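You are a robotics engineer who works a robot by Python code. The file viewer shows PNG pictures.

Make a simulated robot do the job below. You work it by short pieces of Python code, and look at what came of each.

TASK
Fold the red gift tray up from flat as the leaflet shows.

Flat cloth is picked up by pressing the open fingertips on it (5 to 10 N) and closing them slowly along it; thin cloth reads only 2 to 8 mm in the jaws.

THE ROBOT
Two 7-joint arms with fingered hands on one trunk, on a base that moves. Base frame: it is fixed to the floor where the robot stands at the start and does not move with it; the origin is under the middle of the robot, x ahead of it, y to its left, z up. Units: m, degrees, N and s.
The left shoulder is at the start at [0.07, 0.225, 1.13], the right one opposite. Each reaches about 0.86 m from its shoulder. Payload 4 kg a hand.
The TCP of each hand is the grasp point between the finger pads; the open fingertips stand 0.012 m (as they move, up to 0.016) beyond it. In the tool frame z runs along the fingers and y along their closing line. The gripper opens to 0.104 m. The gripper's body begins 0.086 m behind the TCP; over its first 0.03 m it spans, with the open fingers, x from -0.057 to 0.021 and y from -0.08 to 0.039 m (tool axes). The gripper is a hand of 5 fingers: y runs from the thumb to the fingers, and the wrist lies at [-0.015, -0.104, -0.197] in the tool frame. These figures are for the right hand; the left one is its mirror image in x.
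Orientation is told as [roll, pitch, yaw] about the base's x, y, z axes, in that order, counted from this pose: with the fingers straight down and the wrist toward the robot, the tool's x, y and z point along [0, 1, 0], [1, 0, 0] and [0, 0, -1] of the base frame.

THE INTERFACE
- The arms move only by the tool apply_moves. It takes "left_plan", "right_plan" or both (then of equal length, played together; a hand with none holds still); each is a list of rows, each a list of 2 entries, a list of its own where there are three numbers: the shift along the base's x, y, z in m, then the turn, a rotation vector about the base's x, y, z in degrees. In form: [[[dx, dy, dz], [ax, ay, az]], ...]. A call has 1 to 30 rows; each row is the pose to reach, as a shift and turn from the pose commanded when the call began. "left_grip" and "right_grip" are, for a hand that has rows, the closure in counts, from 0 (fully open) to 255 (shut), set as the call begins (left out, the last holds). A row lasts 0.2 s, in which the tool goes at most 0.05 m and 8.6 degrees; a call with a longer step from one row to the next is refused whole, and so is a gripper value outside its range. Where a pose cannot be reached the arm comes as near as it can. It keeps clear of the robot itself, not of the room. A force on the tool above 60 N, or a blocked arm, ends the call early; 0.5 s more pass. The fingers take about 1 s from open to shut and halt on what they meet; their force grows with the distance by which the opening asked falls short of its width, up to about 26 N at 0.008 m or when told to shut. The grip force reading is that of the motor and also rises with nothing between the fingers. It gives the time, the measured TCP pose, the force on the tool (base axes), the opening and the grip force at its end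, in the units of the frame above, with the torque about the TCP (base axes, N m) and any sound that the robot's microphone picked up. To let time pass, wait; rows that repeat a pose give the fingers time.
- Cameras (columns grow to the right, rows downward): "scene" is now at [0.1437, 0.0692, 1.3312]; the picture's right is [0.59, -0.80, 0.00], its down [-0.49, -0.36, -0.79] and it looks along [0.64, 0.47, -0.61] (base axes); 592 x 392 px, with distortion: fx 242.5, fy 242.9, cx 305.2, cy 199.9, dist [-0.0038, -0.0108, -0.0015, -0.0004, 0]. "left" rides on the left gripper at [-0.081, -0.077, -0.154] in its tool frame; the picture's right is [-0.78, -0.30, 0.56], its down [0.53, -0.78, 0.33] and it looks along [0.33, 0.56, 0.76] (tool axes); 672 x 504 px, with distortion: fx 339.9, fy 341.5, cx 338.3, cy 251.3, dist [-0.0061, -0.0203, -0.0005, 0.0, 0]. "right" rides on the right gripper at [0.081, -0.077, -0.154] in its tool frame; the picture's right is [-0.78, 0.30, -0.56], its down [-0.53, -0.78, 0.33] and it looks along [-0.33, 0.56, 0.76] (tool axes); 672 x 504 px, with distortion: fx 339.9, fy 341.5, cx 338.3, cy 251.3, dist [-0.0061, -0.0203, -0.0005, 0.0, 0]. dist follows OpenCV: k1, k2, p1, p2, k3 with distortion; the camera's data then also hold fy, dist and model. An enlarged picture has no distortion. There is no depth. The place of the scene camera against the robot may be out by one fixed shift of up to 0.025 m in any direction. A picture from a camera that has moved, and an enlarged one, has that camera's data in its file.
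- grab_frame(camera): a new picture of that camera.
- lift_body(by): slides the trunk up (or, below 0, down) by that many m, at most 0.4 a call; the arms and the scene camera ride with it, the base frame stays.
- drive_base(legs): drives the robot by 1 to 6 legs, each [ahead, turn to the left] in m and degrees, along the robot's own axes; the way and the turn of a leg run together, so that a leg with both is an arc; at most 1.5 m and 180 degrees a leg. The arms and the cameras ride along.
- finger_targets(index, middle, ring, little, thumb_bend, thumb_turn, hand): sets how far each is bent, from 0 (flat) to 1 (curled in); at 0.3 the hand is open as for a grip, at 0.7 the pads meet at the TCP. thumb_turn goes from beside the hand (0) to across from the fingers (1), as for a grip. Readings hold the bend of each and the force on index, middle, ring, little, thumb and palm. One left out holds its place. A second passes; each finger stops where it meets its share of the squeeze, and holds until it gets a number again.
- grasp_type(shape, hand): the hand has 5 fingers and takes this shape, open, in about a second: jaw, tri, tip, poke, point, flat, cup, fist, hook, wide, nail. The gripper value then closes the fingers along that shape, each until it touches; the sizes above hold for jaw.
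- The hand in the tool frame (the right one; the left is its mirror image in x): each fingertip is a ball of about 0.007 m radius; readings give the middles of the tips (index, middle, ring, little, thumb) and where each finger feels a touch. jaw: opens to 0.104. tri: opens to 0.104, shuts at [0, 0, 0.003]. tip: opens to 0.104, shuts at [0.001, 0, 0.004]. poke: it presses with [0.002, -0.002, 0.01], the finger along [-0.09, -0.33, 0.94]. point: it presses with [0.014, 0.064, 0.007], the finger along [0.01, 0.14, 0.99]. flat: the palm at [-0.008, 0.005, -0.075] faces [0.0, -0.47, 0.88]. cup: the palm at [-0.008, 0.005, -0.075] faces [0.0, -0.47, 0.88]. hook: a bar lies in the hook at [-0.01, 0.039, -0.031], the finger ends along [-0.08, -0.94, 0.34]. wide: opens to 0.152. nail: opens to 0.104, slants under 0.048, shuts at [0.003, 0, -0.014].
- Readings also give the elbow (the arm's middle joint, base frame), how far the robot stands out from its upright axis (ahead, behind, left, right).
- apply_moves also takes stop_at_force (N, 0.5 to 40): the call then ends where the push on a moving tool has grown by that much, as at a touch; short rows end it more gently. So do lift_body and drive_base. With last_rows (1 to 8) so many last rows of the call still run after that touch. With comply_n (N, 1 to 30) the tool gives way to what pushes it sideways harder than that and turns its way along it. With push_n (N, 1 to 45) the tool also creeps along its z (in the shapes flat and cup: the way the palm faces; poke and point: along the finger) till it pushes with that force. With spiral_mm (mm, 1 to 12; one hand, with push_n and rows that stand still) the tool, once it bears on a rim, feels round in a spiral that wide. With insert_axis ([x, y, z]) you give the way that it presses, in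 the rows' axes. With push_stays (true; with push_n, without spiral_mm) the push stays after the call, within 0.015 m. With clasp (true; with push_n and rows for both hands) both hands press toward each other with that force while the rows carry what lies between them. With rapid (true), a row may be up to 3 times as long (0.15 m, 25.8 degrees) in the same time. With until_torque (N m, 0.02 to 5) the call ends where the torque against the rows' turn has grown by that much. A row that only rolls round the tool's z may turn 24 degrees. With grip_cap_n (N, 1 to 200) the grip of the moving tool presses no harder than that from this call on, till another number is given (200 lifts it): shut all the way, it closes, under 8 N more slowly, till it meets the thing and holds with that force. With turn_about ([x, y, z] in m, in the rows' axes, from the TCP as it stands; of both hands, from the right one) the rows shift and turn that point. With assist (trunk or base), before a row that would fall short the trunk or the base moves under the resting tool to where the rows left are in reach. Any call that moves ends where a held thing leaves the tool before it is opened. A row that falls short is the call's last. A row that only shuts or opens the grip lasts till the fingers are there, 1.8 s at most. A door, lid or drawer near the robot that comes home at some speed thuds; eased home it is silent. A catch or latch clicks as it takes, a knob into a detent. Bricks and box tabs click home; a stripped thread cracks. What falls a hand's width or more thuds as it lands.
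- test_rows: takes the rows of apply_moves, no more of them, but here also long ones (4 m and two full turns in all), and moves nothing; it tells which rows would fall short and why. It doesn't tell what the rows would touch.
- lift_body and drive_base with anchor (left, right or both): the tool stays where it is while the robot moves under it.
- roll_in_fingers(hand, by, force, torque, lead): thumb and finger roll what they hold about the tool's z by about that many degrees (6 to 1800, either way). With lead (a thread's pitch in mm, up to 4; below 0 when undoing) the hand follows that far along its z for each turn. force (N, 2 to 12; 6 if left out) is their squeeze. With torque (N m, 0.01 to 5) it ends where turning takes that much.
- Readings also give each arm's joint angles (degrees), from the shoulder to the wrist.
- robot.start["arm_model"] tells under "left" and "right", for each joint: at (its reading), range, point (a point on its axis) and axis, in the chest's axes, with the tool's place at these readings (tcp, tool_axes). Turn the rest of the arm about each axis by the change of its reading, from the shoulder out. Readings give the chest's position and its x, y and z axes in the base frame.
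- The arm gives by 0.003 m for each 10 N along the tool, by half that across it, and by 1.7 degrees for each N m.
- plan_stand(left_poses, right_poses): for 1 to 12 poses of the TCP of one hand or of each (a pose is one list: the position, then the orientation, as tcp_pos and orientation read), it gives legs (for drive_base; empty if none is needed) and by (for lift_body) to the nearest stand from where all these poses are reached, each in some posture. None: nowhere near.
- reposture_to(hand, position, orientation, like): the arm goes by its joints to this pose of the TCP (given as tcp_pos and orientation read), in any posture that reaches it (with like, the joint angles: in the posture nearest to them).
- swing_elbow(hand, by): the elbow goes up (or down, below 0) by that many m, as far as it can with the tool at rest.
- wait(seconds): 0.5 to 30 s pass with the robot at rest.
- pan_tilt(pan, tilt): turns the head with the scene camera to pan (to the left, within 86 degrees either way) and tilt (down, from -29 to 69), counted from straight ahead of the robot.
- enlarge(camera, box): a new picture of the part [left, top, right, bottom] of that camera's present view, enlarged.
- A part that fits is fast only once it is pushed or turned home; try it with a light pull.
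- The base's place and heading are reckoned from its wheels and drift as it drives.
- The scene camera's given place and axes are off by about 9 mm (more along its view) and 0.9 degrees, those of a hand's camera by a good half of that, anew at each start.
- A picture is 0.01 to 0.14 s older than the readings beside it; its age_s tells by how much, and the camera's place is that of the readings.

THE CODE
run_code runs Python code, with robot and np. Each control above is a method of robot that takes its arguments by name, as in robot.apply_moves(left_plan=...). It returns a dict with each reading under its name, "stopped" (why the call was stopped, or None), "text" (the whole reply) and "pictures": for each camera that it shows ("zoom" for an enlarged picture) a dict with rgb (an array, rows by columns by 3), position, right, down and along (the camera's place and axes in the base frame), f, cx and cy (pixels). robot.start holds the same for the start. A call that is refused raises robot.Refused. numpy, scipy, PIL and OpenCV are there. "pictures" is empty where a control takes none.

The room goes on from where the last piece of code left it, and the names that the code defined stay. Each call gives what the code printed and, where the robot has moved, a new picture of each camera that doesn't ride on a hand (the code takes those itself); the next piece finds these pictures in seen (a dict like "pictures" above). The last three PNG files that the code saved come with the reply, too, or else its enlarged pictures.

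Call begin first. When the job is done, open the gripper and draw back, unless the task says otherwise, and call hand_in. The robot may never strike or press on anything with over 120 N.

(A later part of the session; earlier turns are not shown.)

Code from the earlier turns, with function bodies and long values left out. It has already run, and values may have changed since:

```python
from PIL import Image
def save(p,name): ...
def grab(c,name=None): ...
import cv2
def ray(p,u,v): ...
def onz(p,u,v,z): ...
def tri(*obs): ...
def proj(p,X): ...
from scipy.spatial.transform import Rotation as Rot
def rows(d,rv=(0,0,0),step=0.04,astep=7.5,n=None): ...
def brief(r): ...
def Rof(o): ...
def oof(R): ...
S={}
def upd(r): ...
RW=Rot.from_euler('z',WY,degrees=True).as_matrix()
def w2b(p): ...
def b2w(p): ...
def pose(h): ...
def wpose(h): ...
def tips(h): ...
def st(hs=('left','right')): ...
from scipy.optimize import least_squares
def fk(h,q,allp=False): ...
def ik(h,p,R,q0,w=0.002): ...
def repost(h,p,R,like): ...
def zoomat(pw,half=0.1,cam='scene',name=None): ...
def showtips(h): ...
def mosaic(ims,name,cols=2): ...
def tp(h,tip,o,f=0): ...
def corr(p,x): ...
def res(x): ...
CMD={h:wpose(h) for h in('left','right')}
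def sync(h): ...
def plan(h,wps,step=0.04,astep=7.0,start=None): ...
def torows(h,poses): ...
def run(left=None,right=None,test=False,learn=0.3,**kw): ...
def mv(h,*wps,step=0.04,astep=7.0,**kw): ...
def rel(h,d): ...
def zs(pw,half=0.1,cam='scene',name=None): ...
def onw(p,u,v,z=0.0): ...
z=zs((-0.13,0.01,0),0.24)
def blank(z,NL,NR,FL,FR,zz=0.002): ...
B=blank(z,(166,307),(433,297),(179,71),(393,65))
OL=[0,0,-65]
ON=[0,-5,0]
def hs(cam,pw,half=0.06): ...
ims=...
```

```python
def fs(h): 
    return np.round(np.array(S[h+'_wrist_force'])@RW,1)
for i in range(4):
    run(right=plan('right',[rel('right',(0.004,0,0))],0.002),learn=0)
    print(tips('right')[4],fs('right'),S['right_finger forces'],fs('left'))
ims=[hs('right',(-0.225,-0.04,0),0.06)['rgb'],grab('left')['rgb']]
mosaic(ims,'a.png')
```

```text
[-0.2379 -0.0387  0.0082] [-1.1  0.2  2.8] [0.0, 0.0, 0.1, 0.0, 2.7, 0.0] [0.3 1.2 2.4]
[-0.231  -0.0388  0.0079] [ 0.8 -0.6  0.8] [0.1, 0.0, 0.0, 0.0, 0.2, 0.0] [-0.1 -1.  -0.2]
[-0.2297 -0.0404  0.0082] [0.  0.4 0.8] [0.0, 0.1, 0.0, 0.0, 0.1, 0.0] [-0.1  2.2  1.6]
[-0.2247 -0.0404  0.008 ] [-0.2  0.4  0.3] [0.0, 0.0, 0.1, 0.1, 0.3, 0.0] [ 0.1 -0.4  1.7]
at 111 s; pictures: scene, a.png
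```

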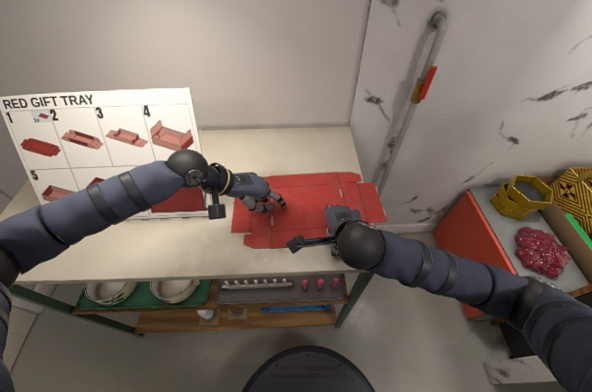

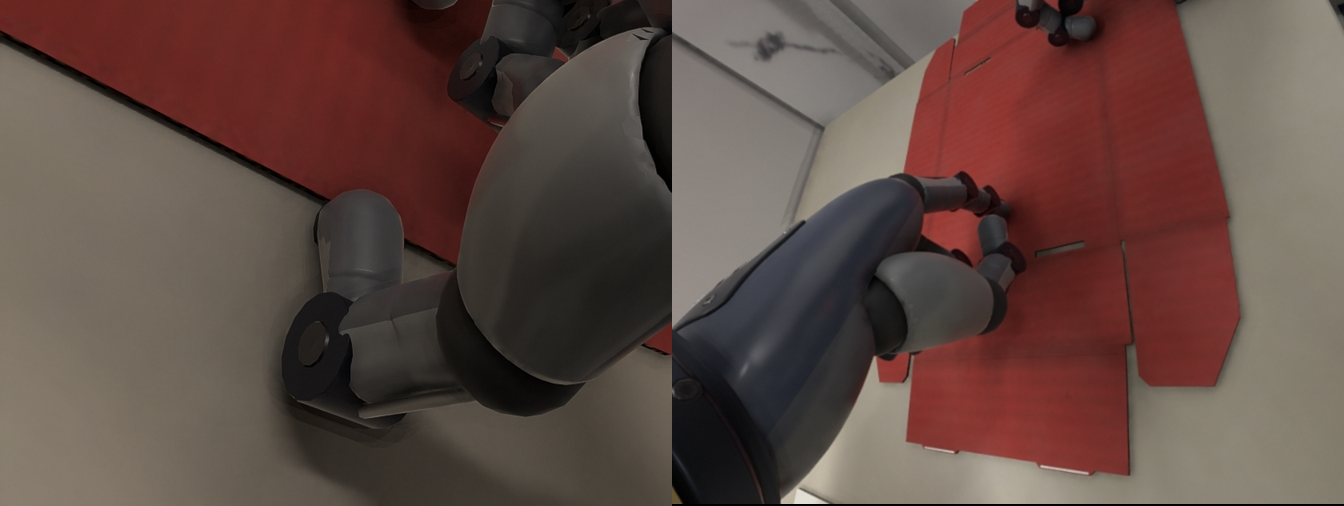

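```python
run(right=plan('right',[rel('right',(-0.010,0,0.002))],0.004),learn=0)
run(left=[CMD['left']]*6,push_n=8,push_stays=True);st(['left'])
run(right=[CMD['right']]*5,push_n=3);st(['right'])
run(right=plan('right',[rel('right',(0.016,0,0))],0.002),push_n=3);st()
ims=[hs('right',(-0.215,-0.04,0),0.06)['rgb'],grab('left')['rgb']]
mosaic(ims,'a.png')
```

```text
stopped: None clock 113.3 sound []
left tcp [-0.1189  0.1392  0.0041] ori [  0.   -1.7 -64.7] F [-0.5  2.9  6.3] ff [7.7, 0.0, 0.0, 0.0, 0.1, 0.1] J [53.6, 49.5, -70.0, 103.8, 75.0, -49.2, -14.8]
   tips idx [-0.1051  0.0764  0.0063] mid [-0.1141  0.1515  0.0619] th [-0.1208  0.1052  0.0325] bend [0.28, 1.0, 1.0, 1.0, 0.98, 0.87]
stopped: None clock 114.7 sound []
right tcp [-0.2031 -0.0401 -0.0053] ori [-0.2 -4.8  0.2] F [0.4 0.7 2.9] ff [0.0, 0.0, 0.0, 0.0, 3.0, 0.1] J [33.5, 28.4, -67.9, 124.9, 3.2, -93.8, 68.6]
   tips idx [-0.175  -0.0386  0.0114] mid [-0.2116 -0.0491  0.0418] th [-0.2334 -0.0394  0.0074] bend [0.62, 0.93, 0.95, 0.96, 0.41, 1.0]
stopped: None clock 116.8 sound []
left tcp [-0.1192  0.1392  0.0048] ori [  0.1  -1.7 -64.5] F [0.7 0.7 6.3] ff [7.0, 0.1, 0.0, 0.0, 0.0, 0.1] J [53.6, 49.4, -70.0, 103.7, 74.8, -49.1, -14.6]
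   tips idx [-0.1038  0.077   0.0065] mid [-0.1145  0.1515  0.0626] th [-0.1211  0.1052  0.0332] bend [0.29, 1.0, 1.0, 1.0, 0.98, 0.87]
right tcp [-0.1878 -0.041  -0.0042] ori [-0.3 -4.7  0.2] F [-3.3 -0.8  1.2] ff [0.1, 0.1, 0.0, 0.0, 4.5, 0.0] J [34.6, 27.9, -66.7, 122.4, 4.7, -92.3, 67.4]
   tips idx [-0.1597 -0.0396  0.0125] mid [-0.1963 -0.05    0.0429] th [-0.2189 -0.0402  0.0085] bend [0.62, 0.93, 0.95, 0.96, 0.41, 1.0]
at 117 s; pictures: scene, a.png
```

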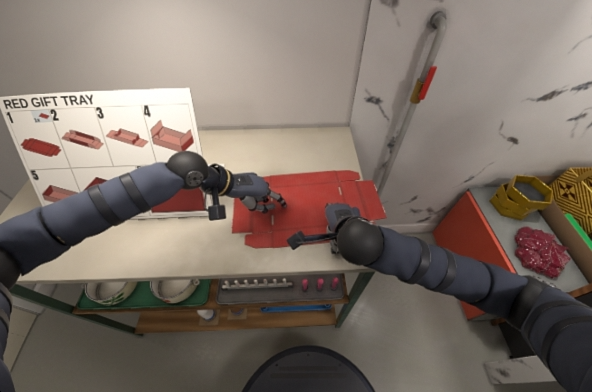

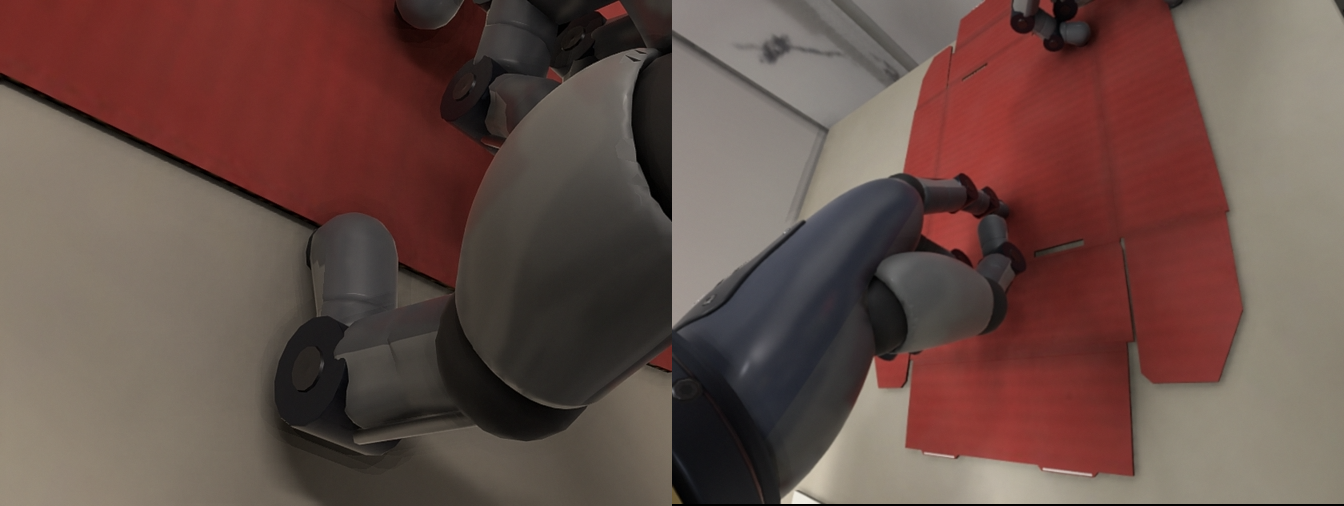

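```python
run(right=plan('right',[rel('right',(0.001,0,0.008)),rel('right',(0.004,0,0.018))],0.003),learn=0);st()
ims=[hs('right',(-0.215,-0.04,0.01),0.06)['rgb'],grab('left')['rgb']]
mosaic(ims,'a.png')
```

```text
stopped: None clock 119.1 sound []
left tcp [-0.118   0.1386  0.0035] ori [  0.   -1.8 -64.5] F [1.  0.9 8. ] ff [7.8, 0.1, 0.1, 0.0, 0.1, 0.0] J [53.6, 49.3, -69.9, 103.6, 74.9, -49.1, -14.6]
   tips idx [-0.1043  0.0755  0.0051] mid [-0.1133  0.1511  0.0612] th [-0.1199  0.1047  0.032 ] bend [0.29, 1.0, 1.0, 1.0, 0.98, 0.87]
right tcp [-0.1833 -0.0406  0.0124] ori [-0.3 -4.8  0.2] F [-0.8  0.2 -0.8] ff [0.0, 0.1, 0.1, 0.0, 0.0, 0.0] J [36.0, 27.2, -65.2, 123.4, 6.4, -94.5, 66.3]
   tips idx [-0.1552 -0.0391  0.0291] mid [-0.1919 -0.0495  0.0595] th [-0.2145 -0.0387  0.0247] bend [0.62, 0.93, 0.95, 0.96, 0.4, 1.0]
at 119 s; pictures: scene, a.png
```

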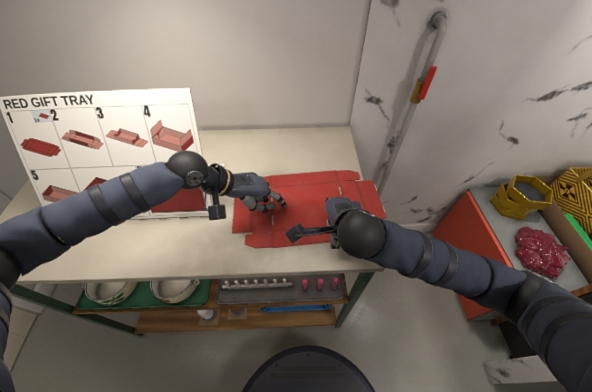

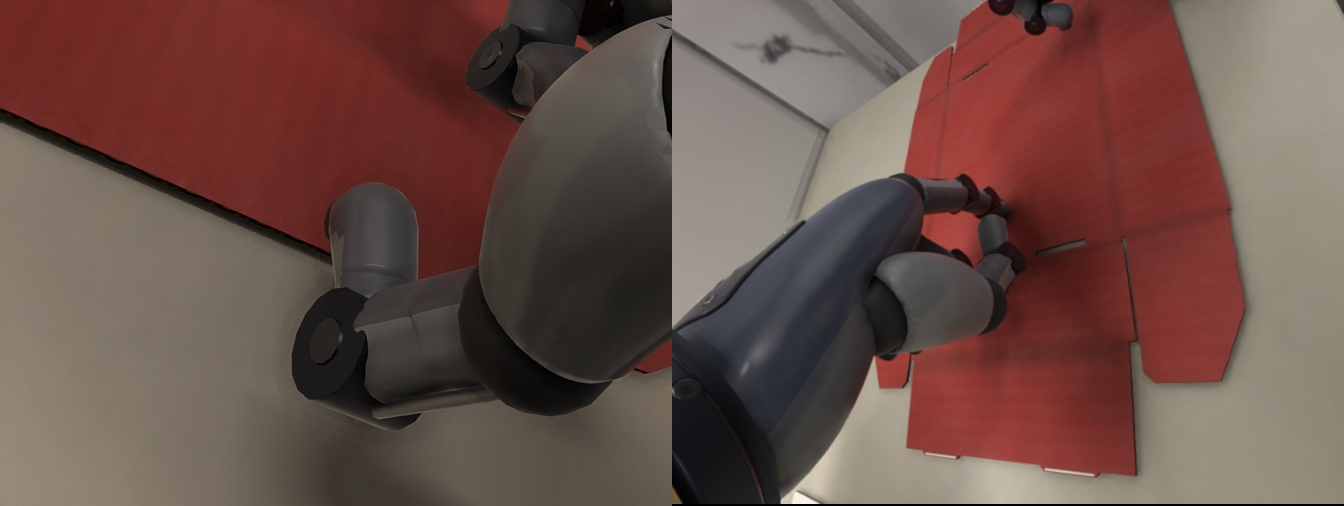

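```python
from scipy.optimize import minimize
run(left=plan('left',[rel('left',(0,0,0.04)),rel('left',(0,0.08,0.12))]),right=plan('right',[rel('right',(0,0,0.04)),(np.array([-0.18,-0.22,0.14]),Rof([0,0,50]))]))
upd(robot.grasp_type(shape='point',hand='right'))
HX,HY,HW,TZ=0.0722,0.0995,0.045,0.002
DEF=dict(x=-0.105,y=0.013,th=0.,wn=0.,wf=0.,enl=0.,enr=0.,efl=0.,efr=0.,el=0.,er=0.,fl=0.,fr=0.)
def model(m):
    polys={'floor':np.array([[HX,HY,TZ],[HX,-HY,TZ],[-HX,-HY,TZ],[-HX,HY,TZ]])}
    for sx,n in((-1,'n'),(1,'f')):
        a=np.radians(m['w'+n]);u=np.array([sx*np.cos(a),0,np.sin(a)]);nn=np.array([-sx*np.sin(a),0,np.cos(a)]);o=np.array([sx*HX,0,TZ]);Y=np.array([0,1.,0])
        polys['w'+n]=np.array([o+HY*Y,o+HY*Y+HW*u,o-HY*Y+HW*u,o-HY*Y])
        for sy,k in((1,'l'),(-1,'r')):
            b=np.radians(m['e'+n+k]);v=sy*Y*np.cos(b)+nn*np.sin(b)
            polys['e'+n+k]=np.array([o+sy*HY*Y+s*u+l*v for s,l in[(0.002,0),(0.002,0.061),(0.007,0.066),(0.028,0.066),(0.0415,0.0415),(0.0425,0)]])
    for sy,k in((1,'l'),(-1,'r')):
        a=np.radians(m['e'+k]);b=np.radians(m['f'+k]);X=np.array([1.,0,0]);o=np.array([0,sy*HY,TZ])
        d=lambda a:np.array([0,sy*np.cos(a),np.sin(a)])
        o1=o+0.049*d(a);o2=o1+0.006*d(a+b/2);o3=o2+0.044*d(a+b)
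        polys['e'+k]=np.array([o+.0715*X,o1+.0705*X,o1-.0705*X,o-.0715*X])
        polys['s'+k]=np.array([o1+.0675*X,o2+.0675*X,o2-.0675*X,o1-.0675*X])
        polys['f'+k]=np.array([o2+.0675*X,o3+.0665*X,o3-.0665*X,o2-.0675*X])
    Rz=Rot.from_euler('z',m['th'],degrees=True).as_matrix()
    return {k:v@Rz.T+[m['x'],m['y'],0] for k,v in polys.items()}
def pj(p,X):
    X=w2b(X)-p['position'];d=X@p['along']
    return np.stack([p['cx']+p['f']*(X@p['right'])/d,p['cy']+p['f']*(X@p['down'])/d],1)
def render(p,m):
    im=np.zeros(p['rgb'].shape[:2],np.uint8)
    for v in model(m).values(): cv2.fillPoly(im,[np.round(pj(p,v)*16).astype(np.int32)],255,cv2.LINE_AA,4)
    return im/255.
def masks(p):
    a=p['rgb'].astype(float);R_,G_,B_=a[...,0],a[...,1],a[...,2]
    red=(R_>1.7*G_)&(R_>45)
    bg=(~red)&(G_>85)&(R_>B_*1.08)
    return red,bg
def overlay(p,m,name=None):
    im=np.ascontiguousarray(p['rgb']).astype(np.uint8).copy()
    im=cv2.resize(im,None,fx=2,fy=2,interpolation=cv2.INTER_CUBIC)
    for v in model(m).values(): cv2.polylines(im,[np.round((pj(p,v)*2+.5)*16).astype(np.int32)],True,(0,255,255),1,cv2.LINE_AA,4)
    if name: Image.fromarray(im).save(name)
    return im
def fit(ps,m,keys):
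    if isinstance(ps,dict): ps=[ps]
    MS=[masks(p) for p in ps];sc=np.array([0.002 if k in'xy' else (1. if k=='th' else 4.) for k in keys]);x0=np.array([m[k] for k in keys])
    def cost(x):
        mm=dict(m);mm.update(zip(keys,x0+x*sc));c=0
        for p,(red,bg) in zip(ps,MS):
            r=render(p,mm);c+=r[bg].sum()+(1-r[red]).sum()
        return c
    s=minimize(cost,np.zeros(len(keys)),method='Powell',options=dict(xtol=0.05,ftol=1e-3,maxfev=900))
    mm=dict(m);mm.update(zip(keys,[float(v) for v in x0+s.x*sc]));print({k:round(mm[k],4 if k in'xy' else 1) for k in keys},round(s.fun));return mm
z=zs((-0.105,0.01,0),0.24)
M=fit(z,DEF,['x','y','th']);overlay(z,M,'a.png');
```

```text
{'x': -0.1008, 'y': 0.0131, 'th': 4.1} 1638
at 123 s; pictures: scene, a.png
```

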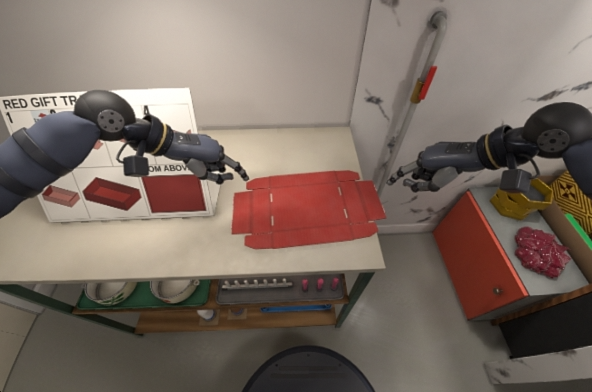

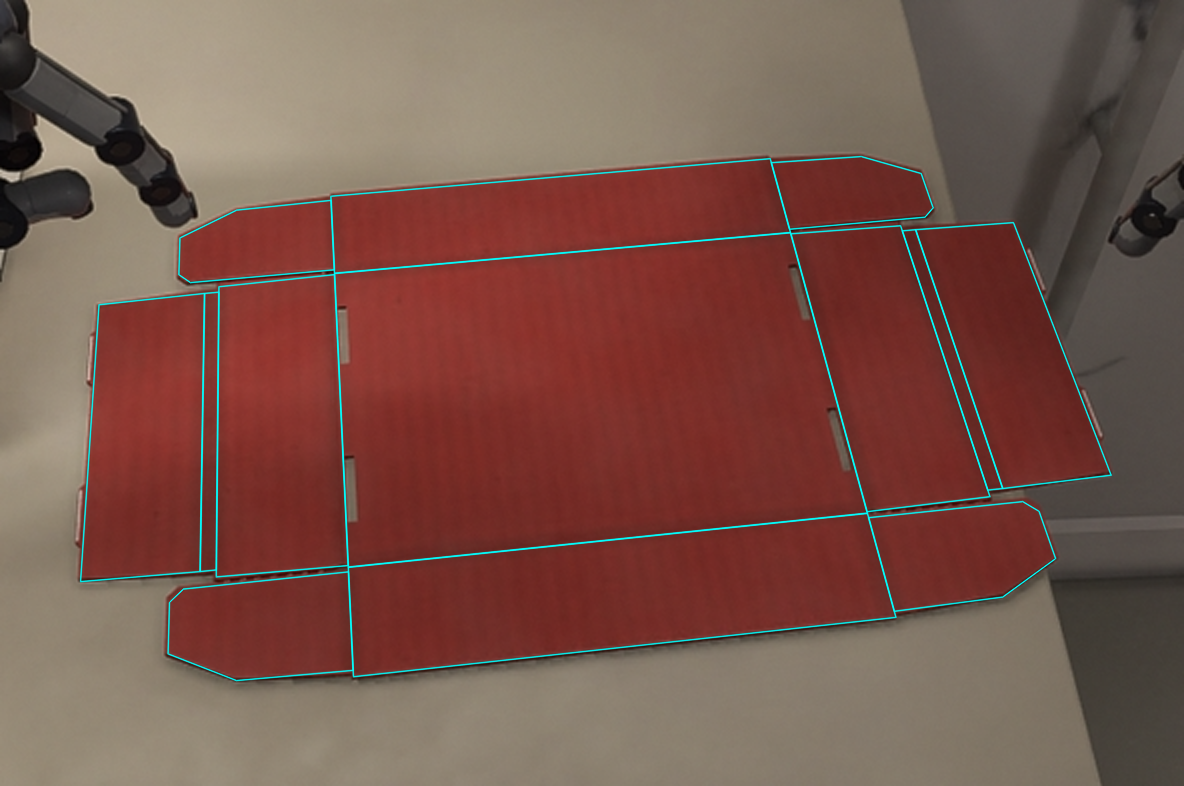

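```python
upd(robot.drive_base(legs=[[-0.07,0]]));sync('left');sync('right');print(S['robot x, y, heading'])
z=zs((-0.105,0.01,0),0.24);M=fit(z,M,['x','y','th'])
def T(p,m=None):
    m=m or M
    return Rot.from_euler('z',m['th'],degrees=True).apply(np.array(p,float))+[m['x'],m['y'],0]
OL=[0,0,-55];OR=[0,0,55]
run(left=plan('left',[tp('left',T((0.04,0.06,0.06)),OL),tp('left',T((0.04,0.06,0.014)),OL)]),right=plan('right',[tp('right',T((0.04,-0.06,0.06)),OR),tp('right',T((0.04,-0.06,0.014)),OR)]))
run(left=[CMD['left']]*8,right=[CMD['right']]*8,push_n=4);st()
dl=np.array([-0.205+0.04,0.06,0])-T((0.04,0.06,0));dr=np.array([-0.205+0.04,-0.06,0])-T((0.04,-0.06,0));print(dl,dr)
n=18
run(left=[rel('left',dl*(i+1)/n) for i in range(n)],right=[rel('right',dr*(i+1)/n) for i in range(n)],push_n=4);st()
z=zs((-0.2,0.0,0),0.24);M.update(x=-0.2,y=0,th=0);M=fit(z,M,['x','y','th']);overlay(z,M,'a.png');
```

```text
[-0.0155, 0.3807, 13.6]
{'x': -0.1002, 'y': 0.0136, 'th': 4.2} 1245
stopped: None clock 129.1 sound []
left tcp [-0.0871  0.1305  0.0072] ori [ -0.1  -0.1 -55.4] F [-1.1  0.6  3.3] ff [3.2, 0.0, 0.0, 0.1, 0.0, 0.1] J [59.6, 36.3, -68.3, 81.3, 75.0, -52.6, -15.1]
   tips idx [-0.0618  0.0709  0.0078] mid [-0.0834  0.1421  0.0652] th [-0.0831  0.096   0.0348] bend [0.29, 1.0, 1.0, 1.0, 0.98, 0.87]
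right tcp [-0.0806 -0.103   0.0057] ori [ 0.  -0.4 55.1] F [-1.  -1.5  3.3] ff [3.5, 0.1, 0.0, 0.0, 0.0, 0.0] J [53.4, 27.7, -53.4, 73.5, 71.0, -61.6, -27.7]
   tips idx [-0.0557 -0.0426  0.0064] mid [-0.0776 -0.1141  0.0639] th [-0.0782 -0.0675  0.0326] bend [0.29, 1.0, 1.0, 1.0, 0.99, 0.87]
[-0.1002 -0.0164  0.    ] [-0.1091 -0.0167  0.    ]
stopped: None clock 133.2 sound []
left tcp [-0.1852  0.1155  0.0066] ori [  0.   -0.5 -55.1] F [ 1.4 -0.9  5.2] ff [4.9, 0.0, 0.1, 0.1, 0.0, 0.1] J [53.1, 44.6, -69.2, 105.6, 61.1, -53.0, 4.6]
   tips idx [-0.1616  0.0576  0.0075] mid [-0.1819  0.1275  0.0645] th [-0.1812  0.0812  0.0344] bend [0.29, 1.0, 1.0, 1.0, 0.98, 0.87]
right tcp [-0.1875 -0.1186  0.007 ] ori [ 0.1 -1.2 54.9] F [2.  0.8 6.5] ff [6.1, 0.0, 0.1, 0.0, 0.0, 0.0] J [41.7, 42.7, -51.8, 102.0, 66.1, -60.1, -14.0]
   tips idx [-0.1612 -0.0597  0.0082] mid [-0.185  -0.1304  0.0651] th [-0.1851 -0.0834  0.0344] bend [0.29, 1.0, 1.0, 1.0, 0.99, 0.87]
{'x': -0.188, 'y': 0.001, 'th': 1.1} 2901
at 133 s; pictures: scene, a.png
```

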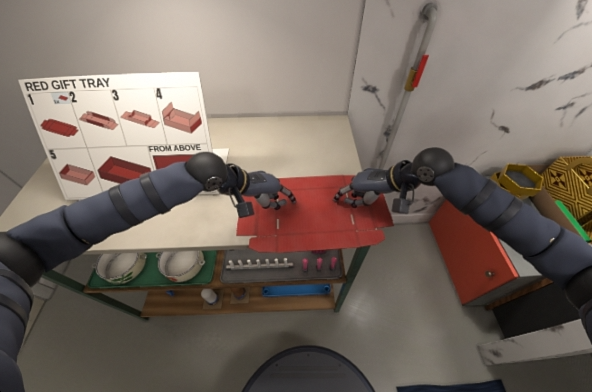

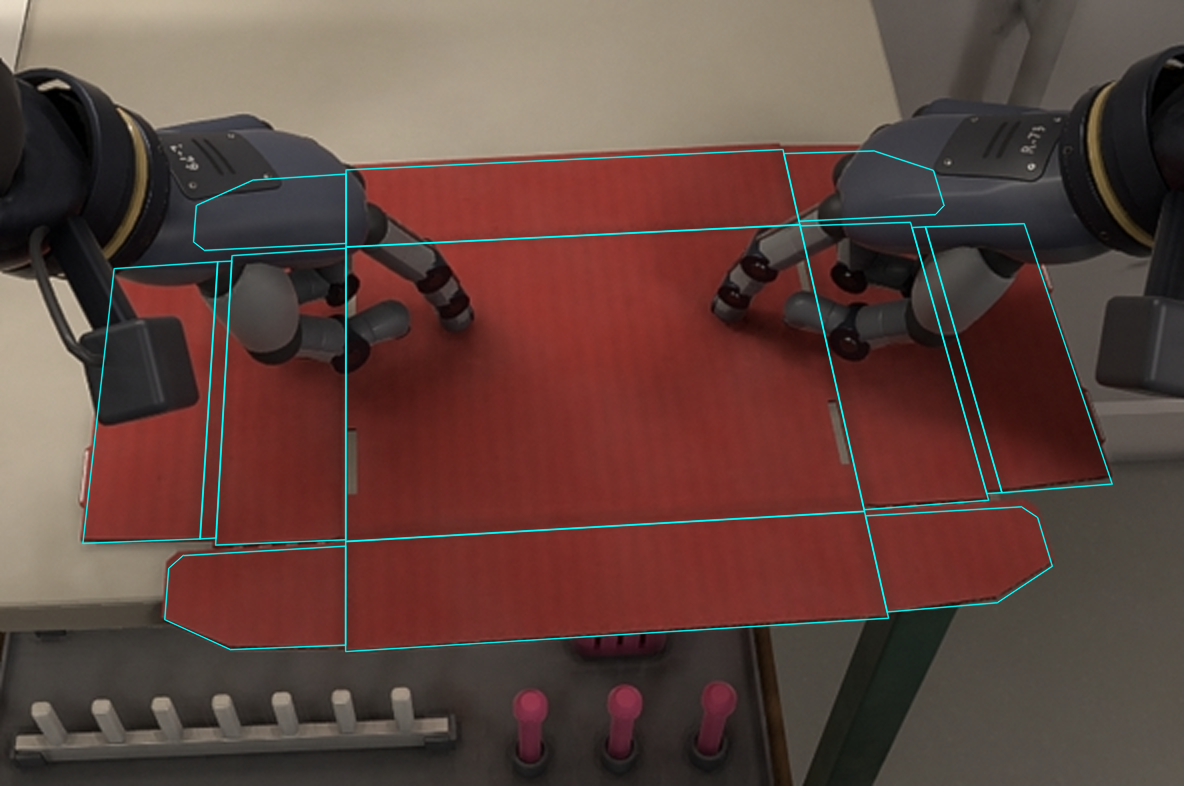

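```python
n=4
run(left=[rel('left',np.array([-0.014,0,0])*(i+1)/n) for i in range(n)],right=[rel('right',np.array([-0.017,0,0])*(i+1)/n) for i in range(n)],push_n=4)
run(left=plan('left',[rel('left',(0,0,0.04))],0.02),right=plan('right',[rel('right',(0,0,0.04))],0.02))
OL=[0,0,-75];OF=[0,-40,45]
w=[tp('right',(-0.30,-0.08,0.09),[0,-20,50]),tp('right',(-0.345,-0.03,0.05),OF),tp('right',(-0.345,-0.02,-0.012),OF)]
run(right=plan('right',w),test=True)
mv('right',*w[:2])
z=zs((-0.2,0.0,0),0.24);M=fit(z,M,['x','y','th'])
def hold(h,p,o,F=7):
    mv(h,tp(h,np.array(p)+[0,0,0.03],o),tp(h,np.array(p)+[0,0,0.014],o))
    run(**{h:[CMD[h]]*10},push_n=F,push_stays=True)
hold('left',T((-0.005,0.025,0)),OL);st()
print(onw(z,0,302),onw(z,50,300))
```

```text
every row is in reach
right fingertips at the last pose, as now bent (base frame): [[0.344, 0.427, 0.783], [0.322, 0.336, 0.784], [0.333, 0.325, 0.787], [0.342, 0.316, 0.79], [0.321, 0.393, 0.785]]
{'x': -0.2018, 'y': 0.0019, 'th': -1.0} 2596
stopped: None clock 140.8 sound []
left tcp [-0.2067  0.0896  0.0065] ori [  0.1  -0.6 -75.1] F [-0.9  0.9  5.8] ff [6.5, 0.0, 0.0, 0.0, 0.0, 0.1] J [54.4, 41.6, -70.0, 102.5, 75.7, -54.8, -20.0]
   tips idx [-0.2039  0.0249  0.0073] mid [-0.1995  0.0998  0.0644] th [-0.2146  0.056   0.0343] bend [0.29, 1.0, 1.0, 1.0, 0.98, 0.87]
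right tcp [-0.3673 -0.0752  0.0074] ori [  0.  -39.2  45. ] F [-0.1 -0.8  0.2] ff [0.0, 0.1, 0.0, 0.0, 0.1, 0.0] J [-22.9, 52.6, -28.6, 132.0, 15.6, -5.9, 12.1]
   tips idx [-0.3436 -0.0312  0.0467] mid [-0.3909 -0.1113  0.0482] th [-0.3753 -0.0574  0.0475] bend [0.29, 1.0, 1.0, 1.0, 0.99, 0.87]
[-0.283   0.2267  0.    ] [-0.2831  0.19    0.    ]
at 141 s; pictures: scene, 190_zoom.png
```

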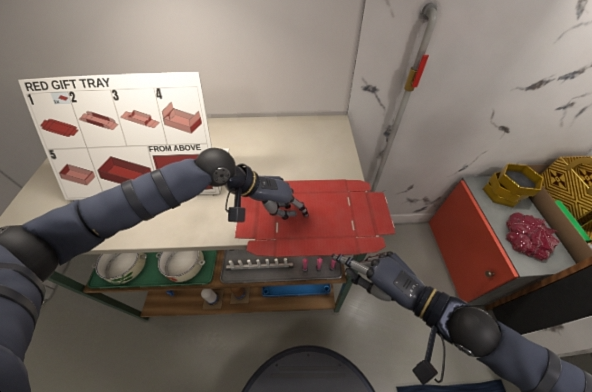

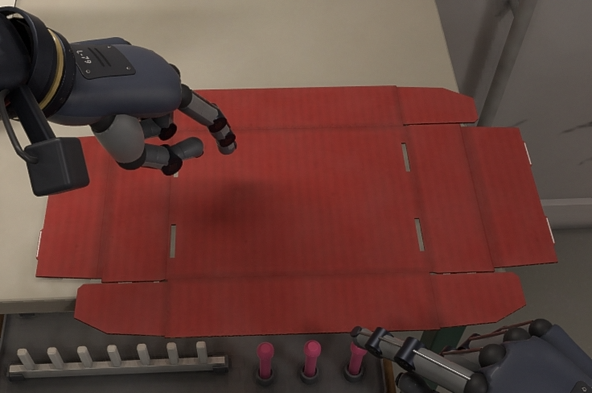

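```python
def wallpt(sx,a,y,s=0.036,off=0.010):
    a=np.radians(a);u=np.array([sx*np.cos(a),0,np.sin(a)]);nn=np.array([-sx*np.sin(a),0,np.cos(a)])
    return T(np.array([sx*HX,y,TZ])+s*u-off*nn)
OF=[0,-45,20]
w=[tp('right',(-0.345,-0.02,0.05),OF),tp('right',(-0.345,-0.02,-0.014),OF),tp('right',wallpt(-1,-8,-0.02),OF)]+[tp('right',wallpt(-1,a,-0.02),OF) for a in range(10,131,10)]
run(right=plan('right',w),test=True)
for k in (1,-1): print(ik('right',*w[k],S['right_joint angles']))
p,R=w[1];print('cam',p+R@[0.081,-0.077,-0.154],'chest',b2w(S['chest position']))
```

```text
every row is in reach
right fingertips at the last pose, as now bent (base frame): [[0.425, 0.453, 0.832], [0.367, 0.381, 0.825], [0.372, 0.366, 0.828], [0.376, 0.354, 0.83], [0.39, 0.432, 0.83]]
(array([-34.,  27., -34., 120.,  78.,  20., -74.]), 0.0002, 0.0, array([-0.8057, -0.3255,  0.0964]))
(array([ -6.,  39., -51., 124., -61., -36.,  82.]), 0.0, 0.0, array([-0.669 , -0.3852,  0.0853]))
cam [-0.5623 -0.0282 -0.0035] chest [-0.7038  0.0362  0.3525]
at 141 s; pictures: scene
```

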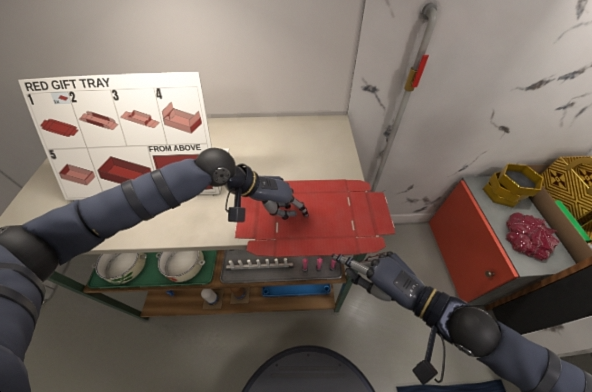

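```python
sync('left');mv('left',rel('left',(0,0,0.07)))
mv('right',rel('right',(0,0,0.03)))
upd(robot.drive_base(legs=[[-0.09,0]]));sync('left');sync('right');print(S['robot x, y, heading'])
upd(robot.pan_tilt(pan=0,tilt=52))
run(left=plan('left',[tp('left',(-0.2,0.10,0.09),OL)]),right=plan('right',[tp('right',(-0.36,-0.02,0.06),OF)]),learn=0.5)
z=zs((-0.2,0.0,0),0.24);M=fit(z,M,['x','y','th'])
hold('left',T((-0.005,0.02,0)),OL)
w=[tp('right',(-0.345,-0.02,-0.016),OF)]
mv('right',*w,learn=0.5);mv('right',tp('right',wallpt(-1,-8,-0.02),OF),step=0.01,learn=0.5);st()
z=zs((-0.25,0.0,0),0.2)
```

```text
[-0.1014, 0.3589, 13.4]
{'x': -0.2, 'y': 0.0004, 'th': -0.9} 3774
stopped: None clock 152.8 sound []
left tcp [-0.2097  0.0819  0.0057] ori [  0.   -0.9 -75.1] F [-0.8  2.4  6. ] ff [7.0, 0.1, 0.0, 0.1, 0.0, 0.1] J [58.8, 30.7, -67.1, 79.7, 83.6, -57.8, -34.8]
   tips idx [-0.207   0.0173  0.0069] mid [-0.2026  0.0924  0.0636] th [-0.2177  0.0485  0.0337] bend [0.29, 1.0, 1.0, 1.0, 0.98, 0.87]
right tcp [-0.3437 -0.0444 -0.0562] ori [ -0.1 -44.9  20.1] F [-0.9 -0.1 -0.4] ff [1.2, 0.0, 0.0, 0.0, 0.1, 0.1] J [-19.7, 11.5, -21.1, 110.3, -3.7, -6.1, 6.8]
   tips idx [-0.3081 -0.0167 -0.0132] mid [-0.384  -0.0684 -0.0198] th [-0.3472 -0.0261 -0.0156] bend [0.3, 1.0, 1.0, 1.0, 0.99, 0.87]
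at 153 s; pictures: scene, 202_zoom.png, 208_zoom.png
```

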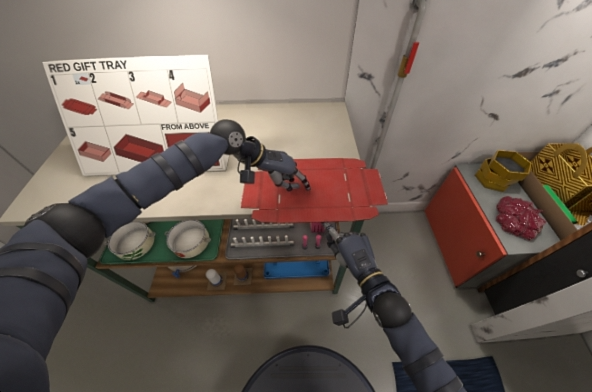

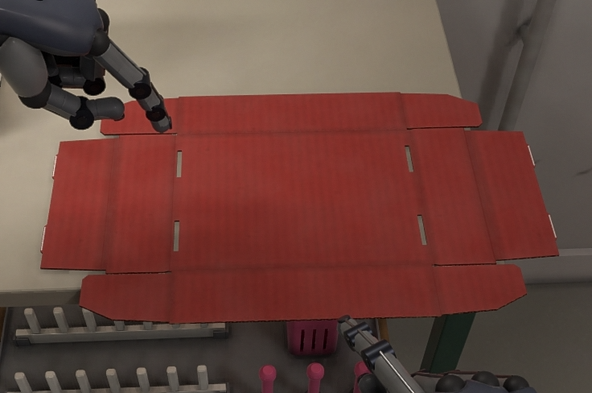

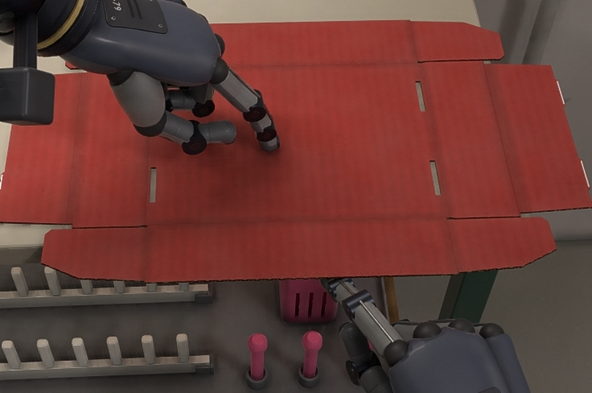

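```python
for a in (0,10,20,35,50):
    mv('right',tp('right',wallpt(-1,a,-0.02),OF),step=0.004,learn=0)
    print(a,tips('right')[0],fs('right'),S['right_finger forces'][0],fs('left'))
z=zs((-0.25,0.0,0),0.2);mosaic([z['rgb'],grab('left')['rgb'],grab('right')['rgb']],'a.png')
```

```text
0 [-0.3085 -0.0189 -0.0093] [-1.7  0.3 -2. ] 1.9 [-0.6  1.1  7.2]
10 [-0.3108 -0.0195 -0.0027] [-1.4  0.4 -2.4] 2.1 [-0.   0.3  5.8]
20 [-0.3102 -0.0195  0.0036] [-0.2  1.  -2.1] 2.6 [0.4 0.1 7.2]
35 [-0.3048 -0.0215  0.014 ] [-0.6 -0.1 -2.9] 3.1 [2.3 0.1 7.4]
50 [-0.304  -0.0191  0.0209] [-0.6 -0.1 -3.4] 3.2 [ 1.5 -0.1  8.3]
at 158 s; pictures: scene, a.png
```

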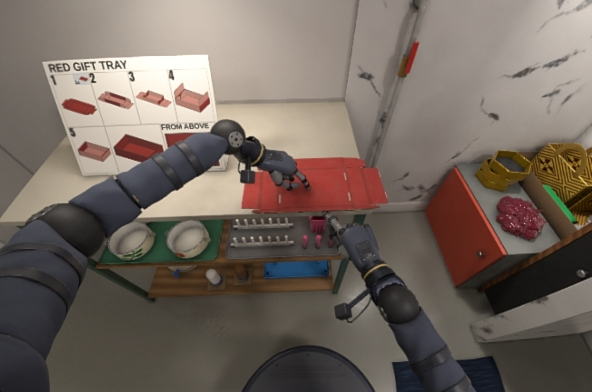

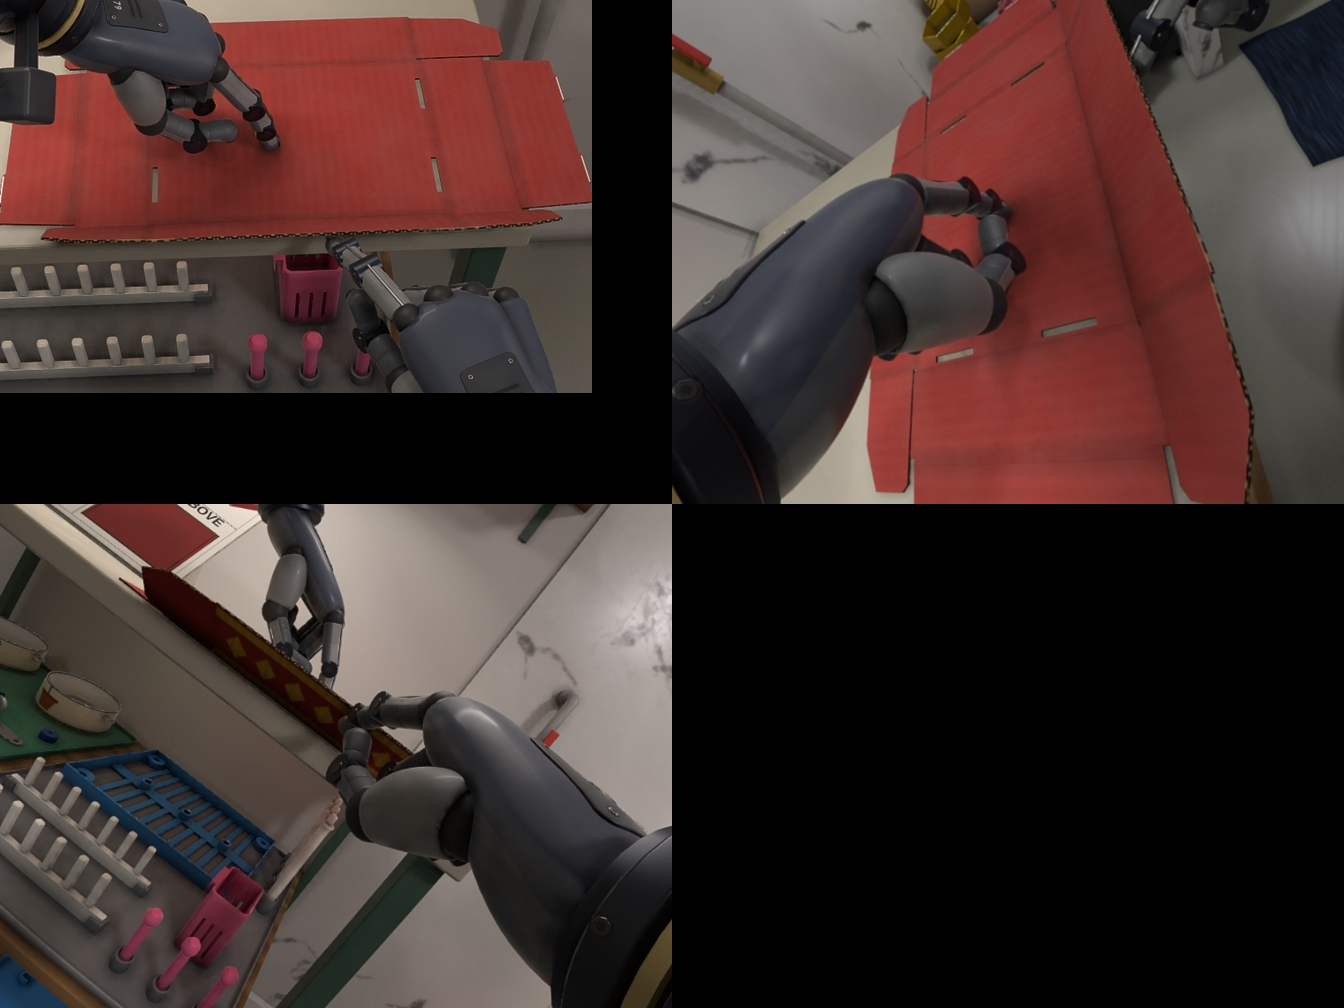

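```python
run(left=[CMD['left']]*8,push_n=13,push_stays=True);st(['left'])
for a in (62,75,90,105):
    mv('right',tp('right',wallpt(-1,a,-0.02,s=0.035),OF),step=0.004,learn=0)
    print(a,tips('right')[0],fs('right'),S['right_finger forces'][0],fs('left'))
z=zs((-0.22,0.0,0),0.22);M['wn']=95;M=fit(z,M,['x','y','th','wn']);mosaic([overlay(z,M)[::2,::2],grab('left')['rgb'],grab('right')['rgb']],'a.png')
```

```text
stopped: None clock 159.8 sound []
left tcp [-0.2074  0.0783  0.0044] ori [ -0.  -2. -75.] F [-0.7  2.5 12.5] ff [12.4, 0.0, 0.0, 0.0, 0.0, 0.2] J [58.3, 30.6, -66.7, 79.3, 84.0, -57.1, -35.5]
   tips idx [-0.2048  0.0149  0.0065] mid [-0.2006  0.0899  0.0621] th [-0.2155  0.0453  0.033 ] bend [0.29, 1.0, 1.0, 1.0, 0.98, 0.87]
62 [-0.3004 -0.0188  0.0289] [-2.9  0.9 -0.9] 3.2 [ 0.4  2.1 12.5]
75 [-0.2932 -0.021   0.0314] [-2.4  0.8 -2. ] 3.3 [ 1.8  2.1 12.1]
90 [-0.2808 -0.0216  0.0399] [-1.6  0.2 -0.9] 2.3 [ 2.1 -0.1 12.1]
105 [-0.274  -0.0213  0.0408] [-3.4 -0.7  0.1] 2.5 [ 2.8  0.1 13.2]
{'x': -0.1952, 'y': -0.0023, 'th': 1.1, 'wn': 62.8} 5769
at 164 s; pictures: scene, a.png
```

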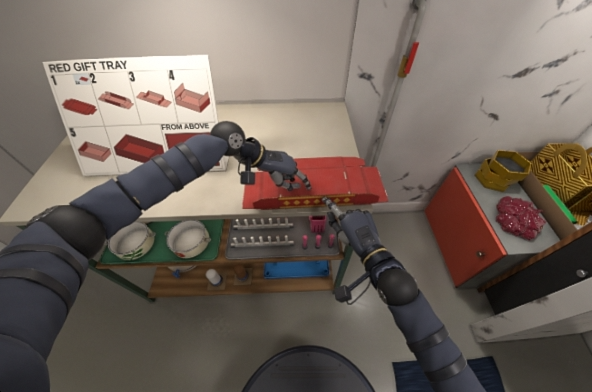

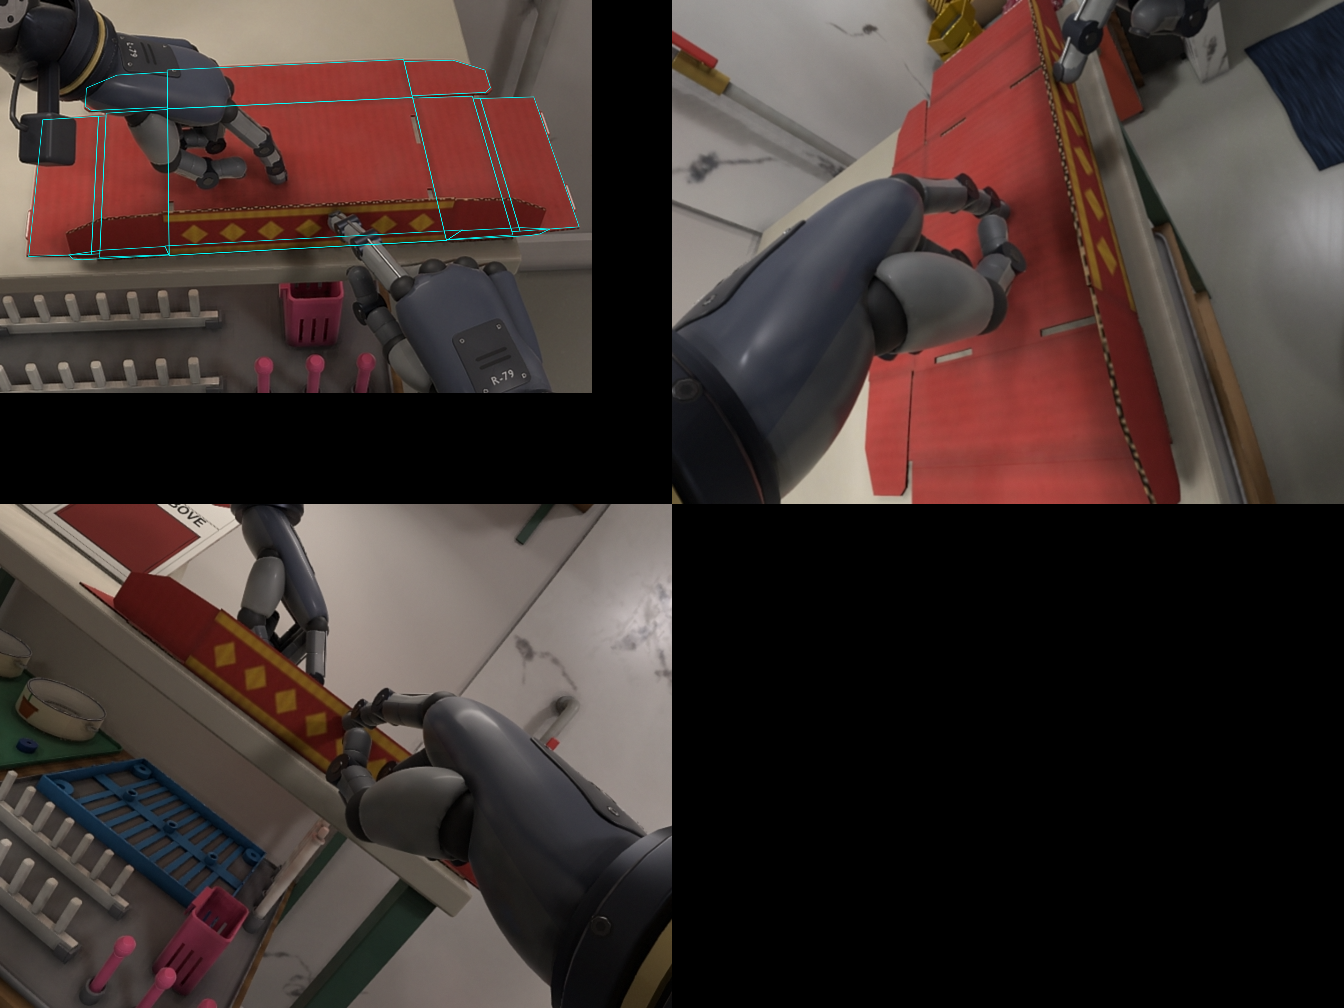

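```python
def fitpts(p,m,keys,pts):
    """pts: list of (poly, vertex, u, v)"""
    sc=np.array([0.002 if k in('x','y') else 1. for k in keys]);x0=np.array([m[k] for k in keys])
    def f(x):
        mm=dict(m);mm.update(zip(keys,x0+x*sc));P=model(mm)
        return np.concatenate([pj(p,P[a][[i]])[0]-[u,v] for a,i,u,v in pts])
    s=least_squares(f,np.zeros(len(keys)));mm=dict(m);mm.update(zip(keys,[float(v) for v in x0+s.x*sc]))
    print({k:round(mm[k],4 if k in('x','y') else 1) for k in keys},np.round(s.fun,1));return mm
M['wn']=90;M=fitpts(z,M,['wn'],[('wn',1,164,214),('wn',2,453,201)])
for a in (100,112,125):
    mv('right',tp('right',wallpt(-1,a,-0.02,s=0.034),OF),step=0.004,learn=0)
    print(a,tips('right')[0],fs('right'),S['right_finger forces'][0],fs('left'))
za=zs((-0.22,0.0,0),0.22);la=grab('left')
mv('right',tp('right',wallpt(-1,60,-0.02,s=0.04,off=0.02),OF),step=0.008,learn=0)
upd(robot.wait(seconds=1))
zb=zs((-0.22,0.0,0),0.22)
mosaic([za['rgb'],zb['rgb'],la['rgb'],grab('left')['rgb']],'a.png')
```

```text
{'wn': 91.4} [-0.7  0.7  3.3 -1.6]
100 [-0.2749 -0.0233  0.0369] [-2.2  0.2  1.1] 2.3 [ 2.7  0.  11.9]
112 [-0.2663 -0.0263  0.0341] [-2.3  0.6 -0.6] 2.7 [ 3.9 -0.1 12.1]
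125 [-0.2567 -0.0265  0.0369] [-2.8 -0.   0.1] 2.4 [ 3.4  0.3 12.9]
at 170 s; pictures: scene, a.png
```

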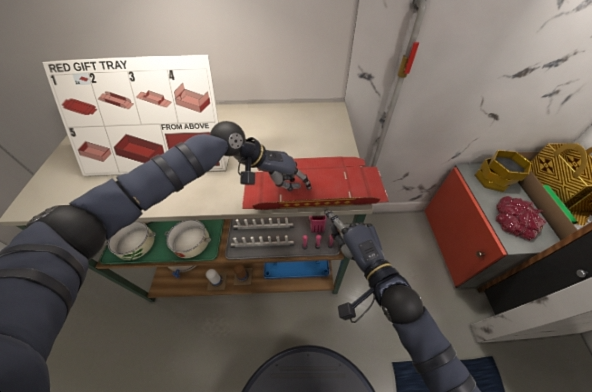

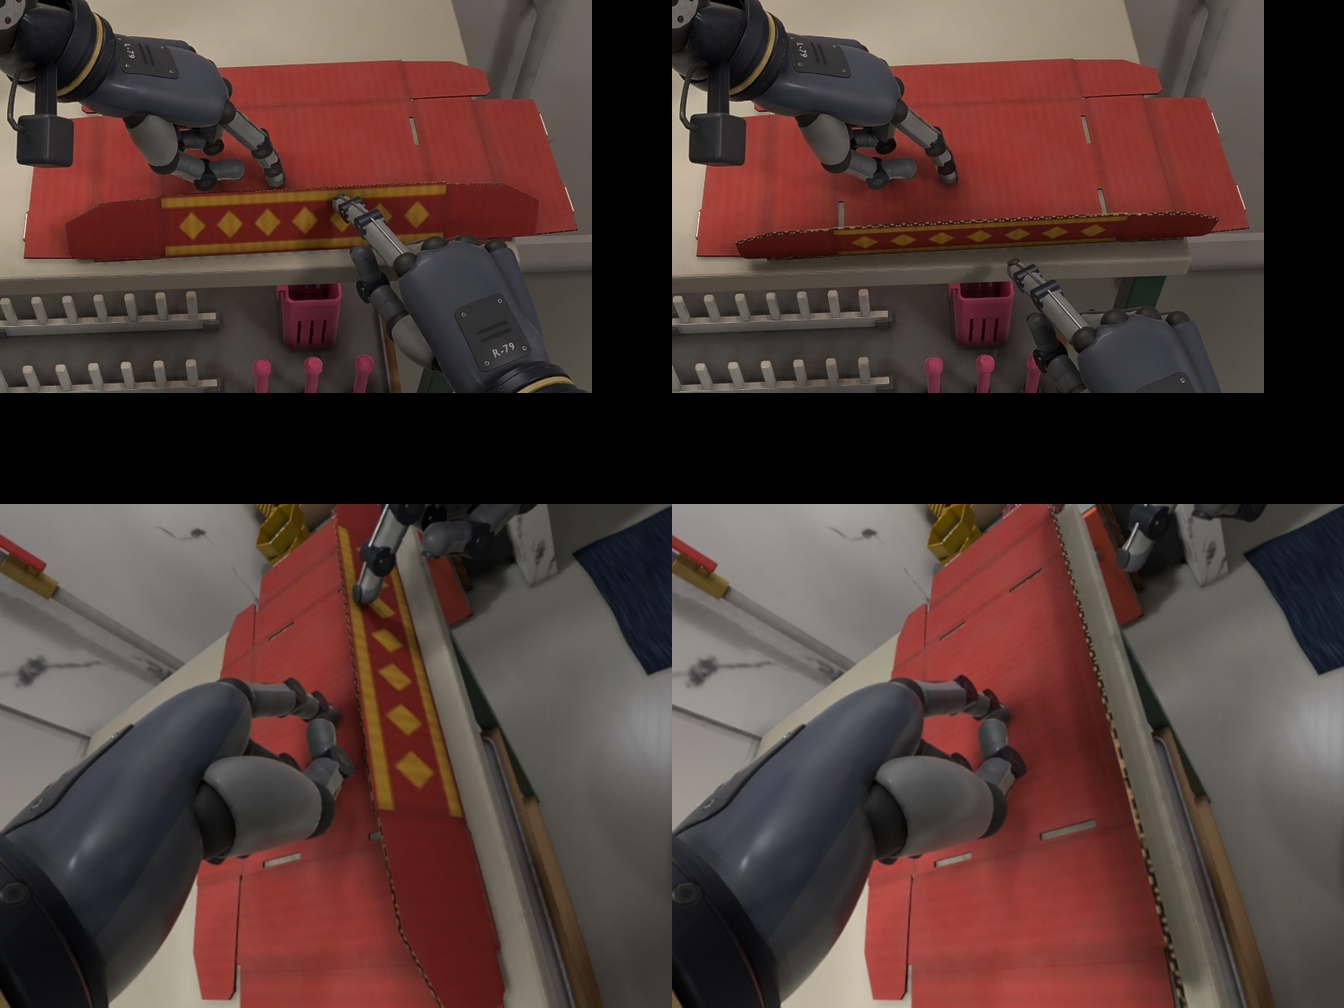

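```python
M=fit(zb,M,['x','y','th'])
_=fitpts(za,M,['wn'],[('wn',1,162,198),('wn',2,446,183)])
M=fitpts(zb,M,['wn'],[('wn',1,834-672,229),('wn',2,1128-672,214)])
overlay(zb,M,'a.png');
```

```text
{'x': -0.1952, 'y': -0.0024, 'th': 1.1} 5589
{'wn': 120.1} [-0.2 -0.7  1.4 -0.3]
{'wn': 77.2} [-0.1  0.2  1.7 -0.5]
at 170 s; pictures: a.png
```

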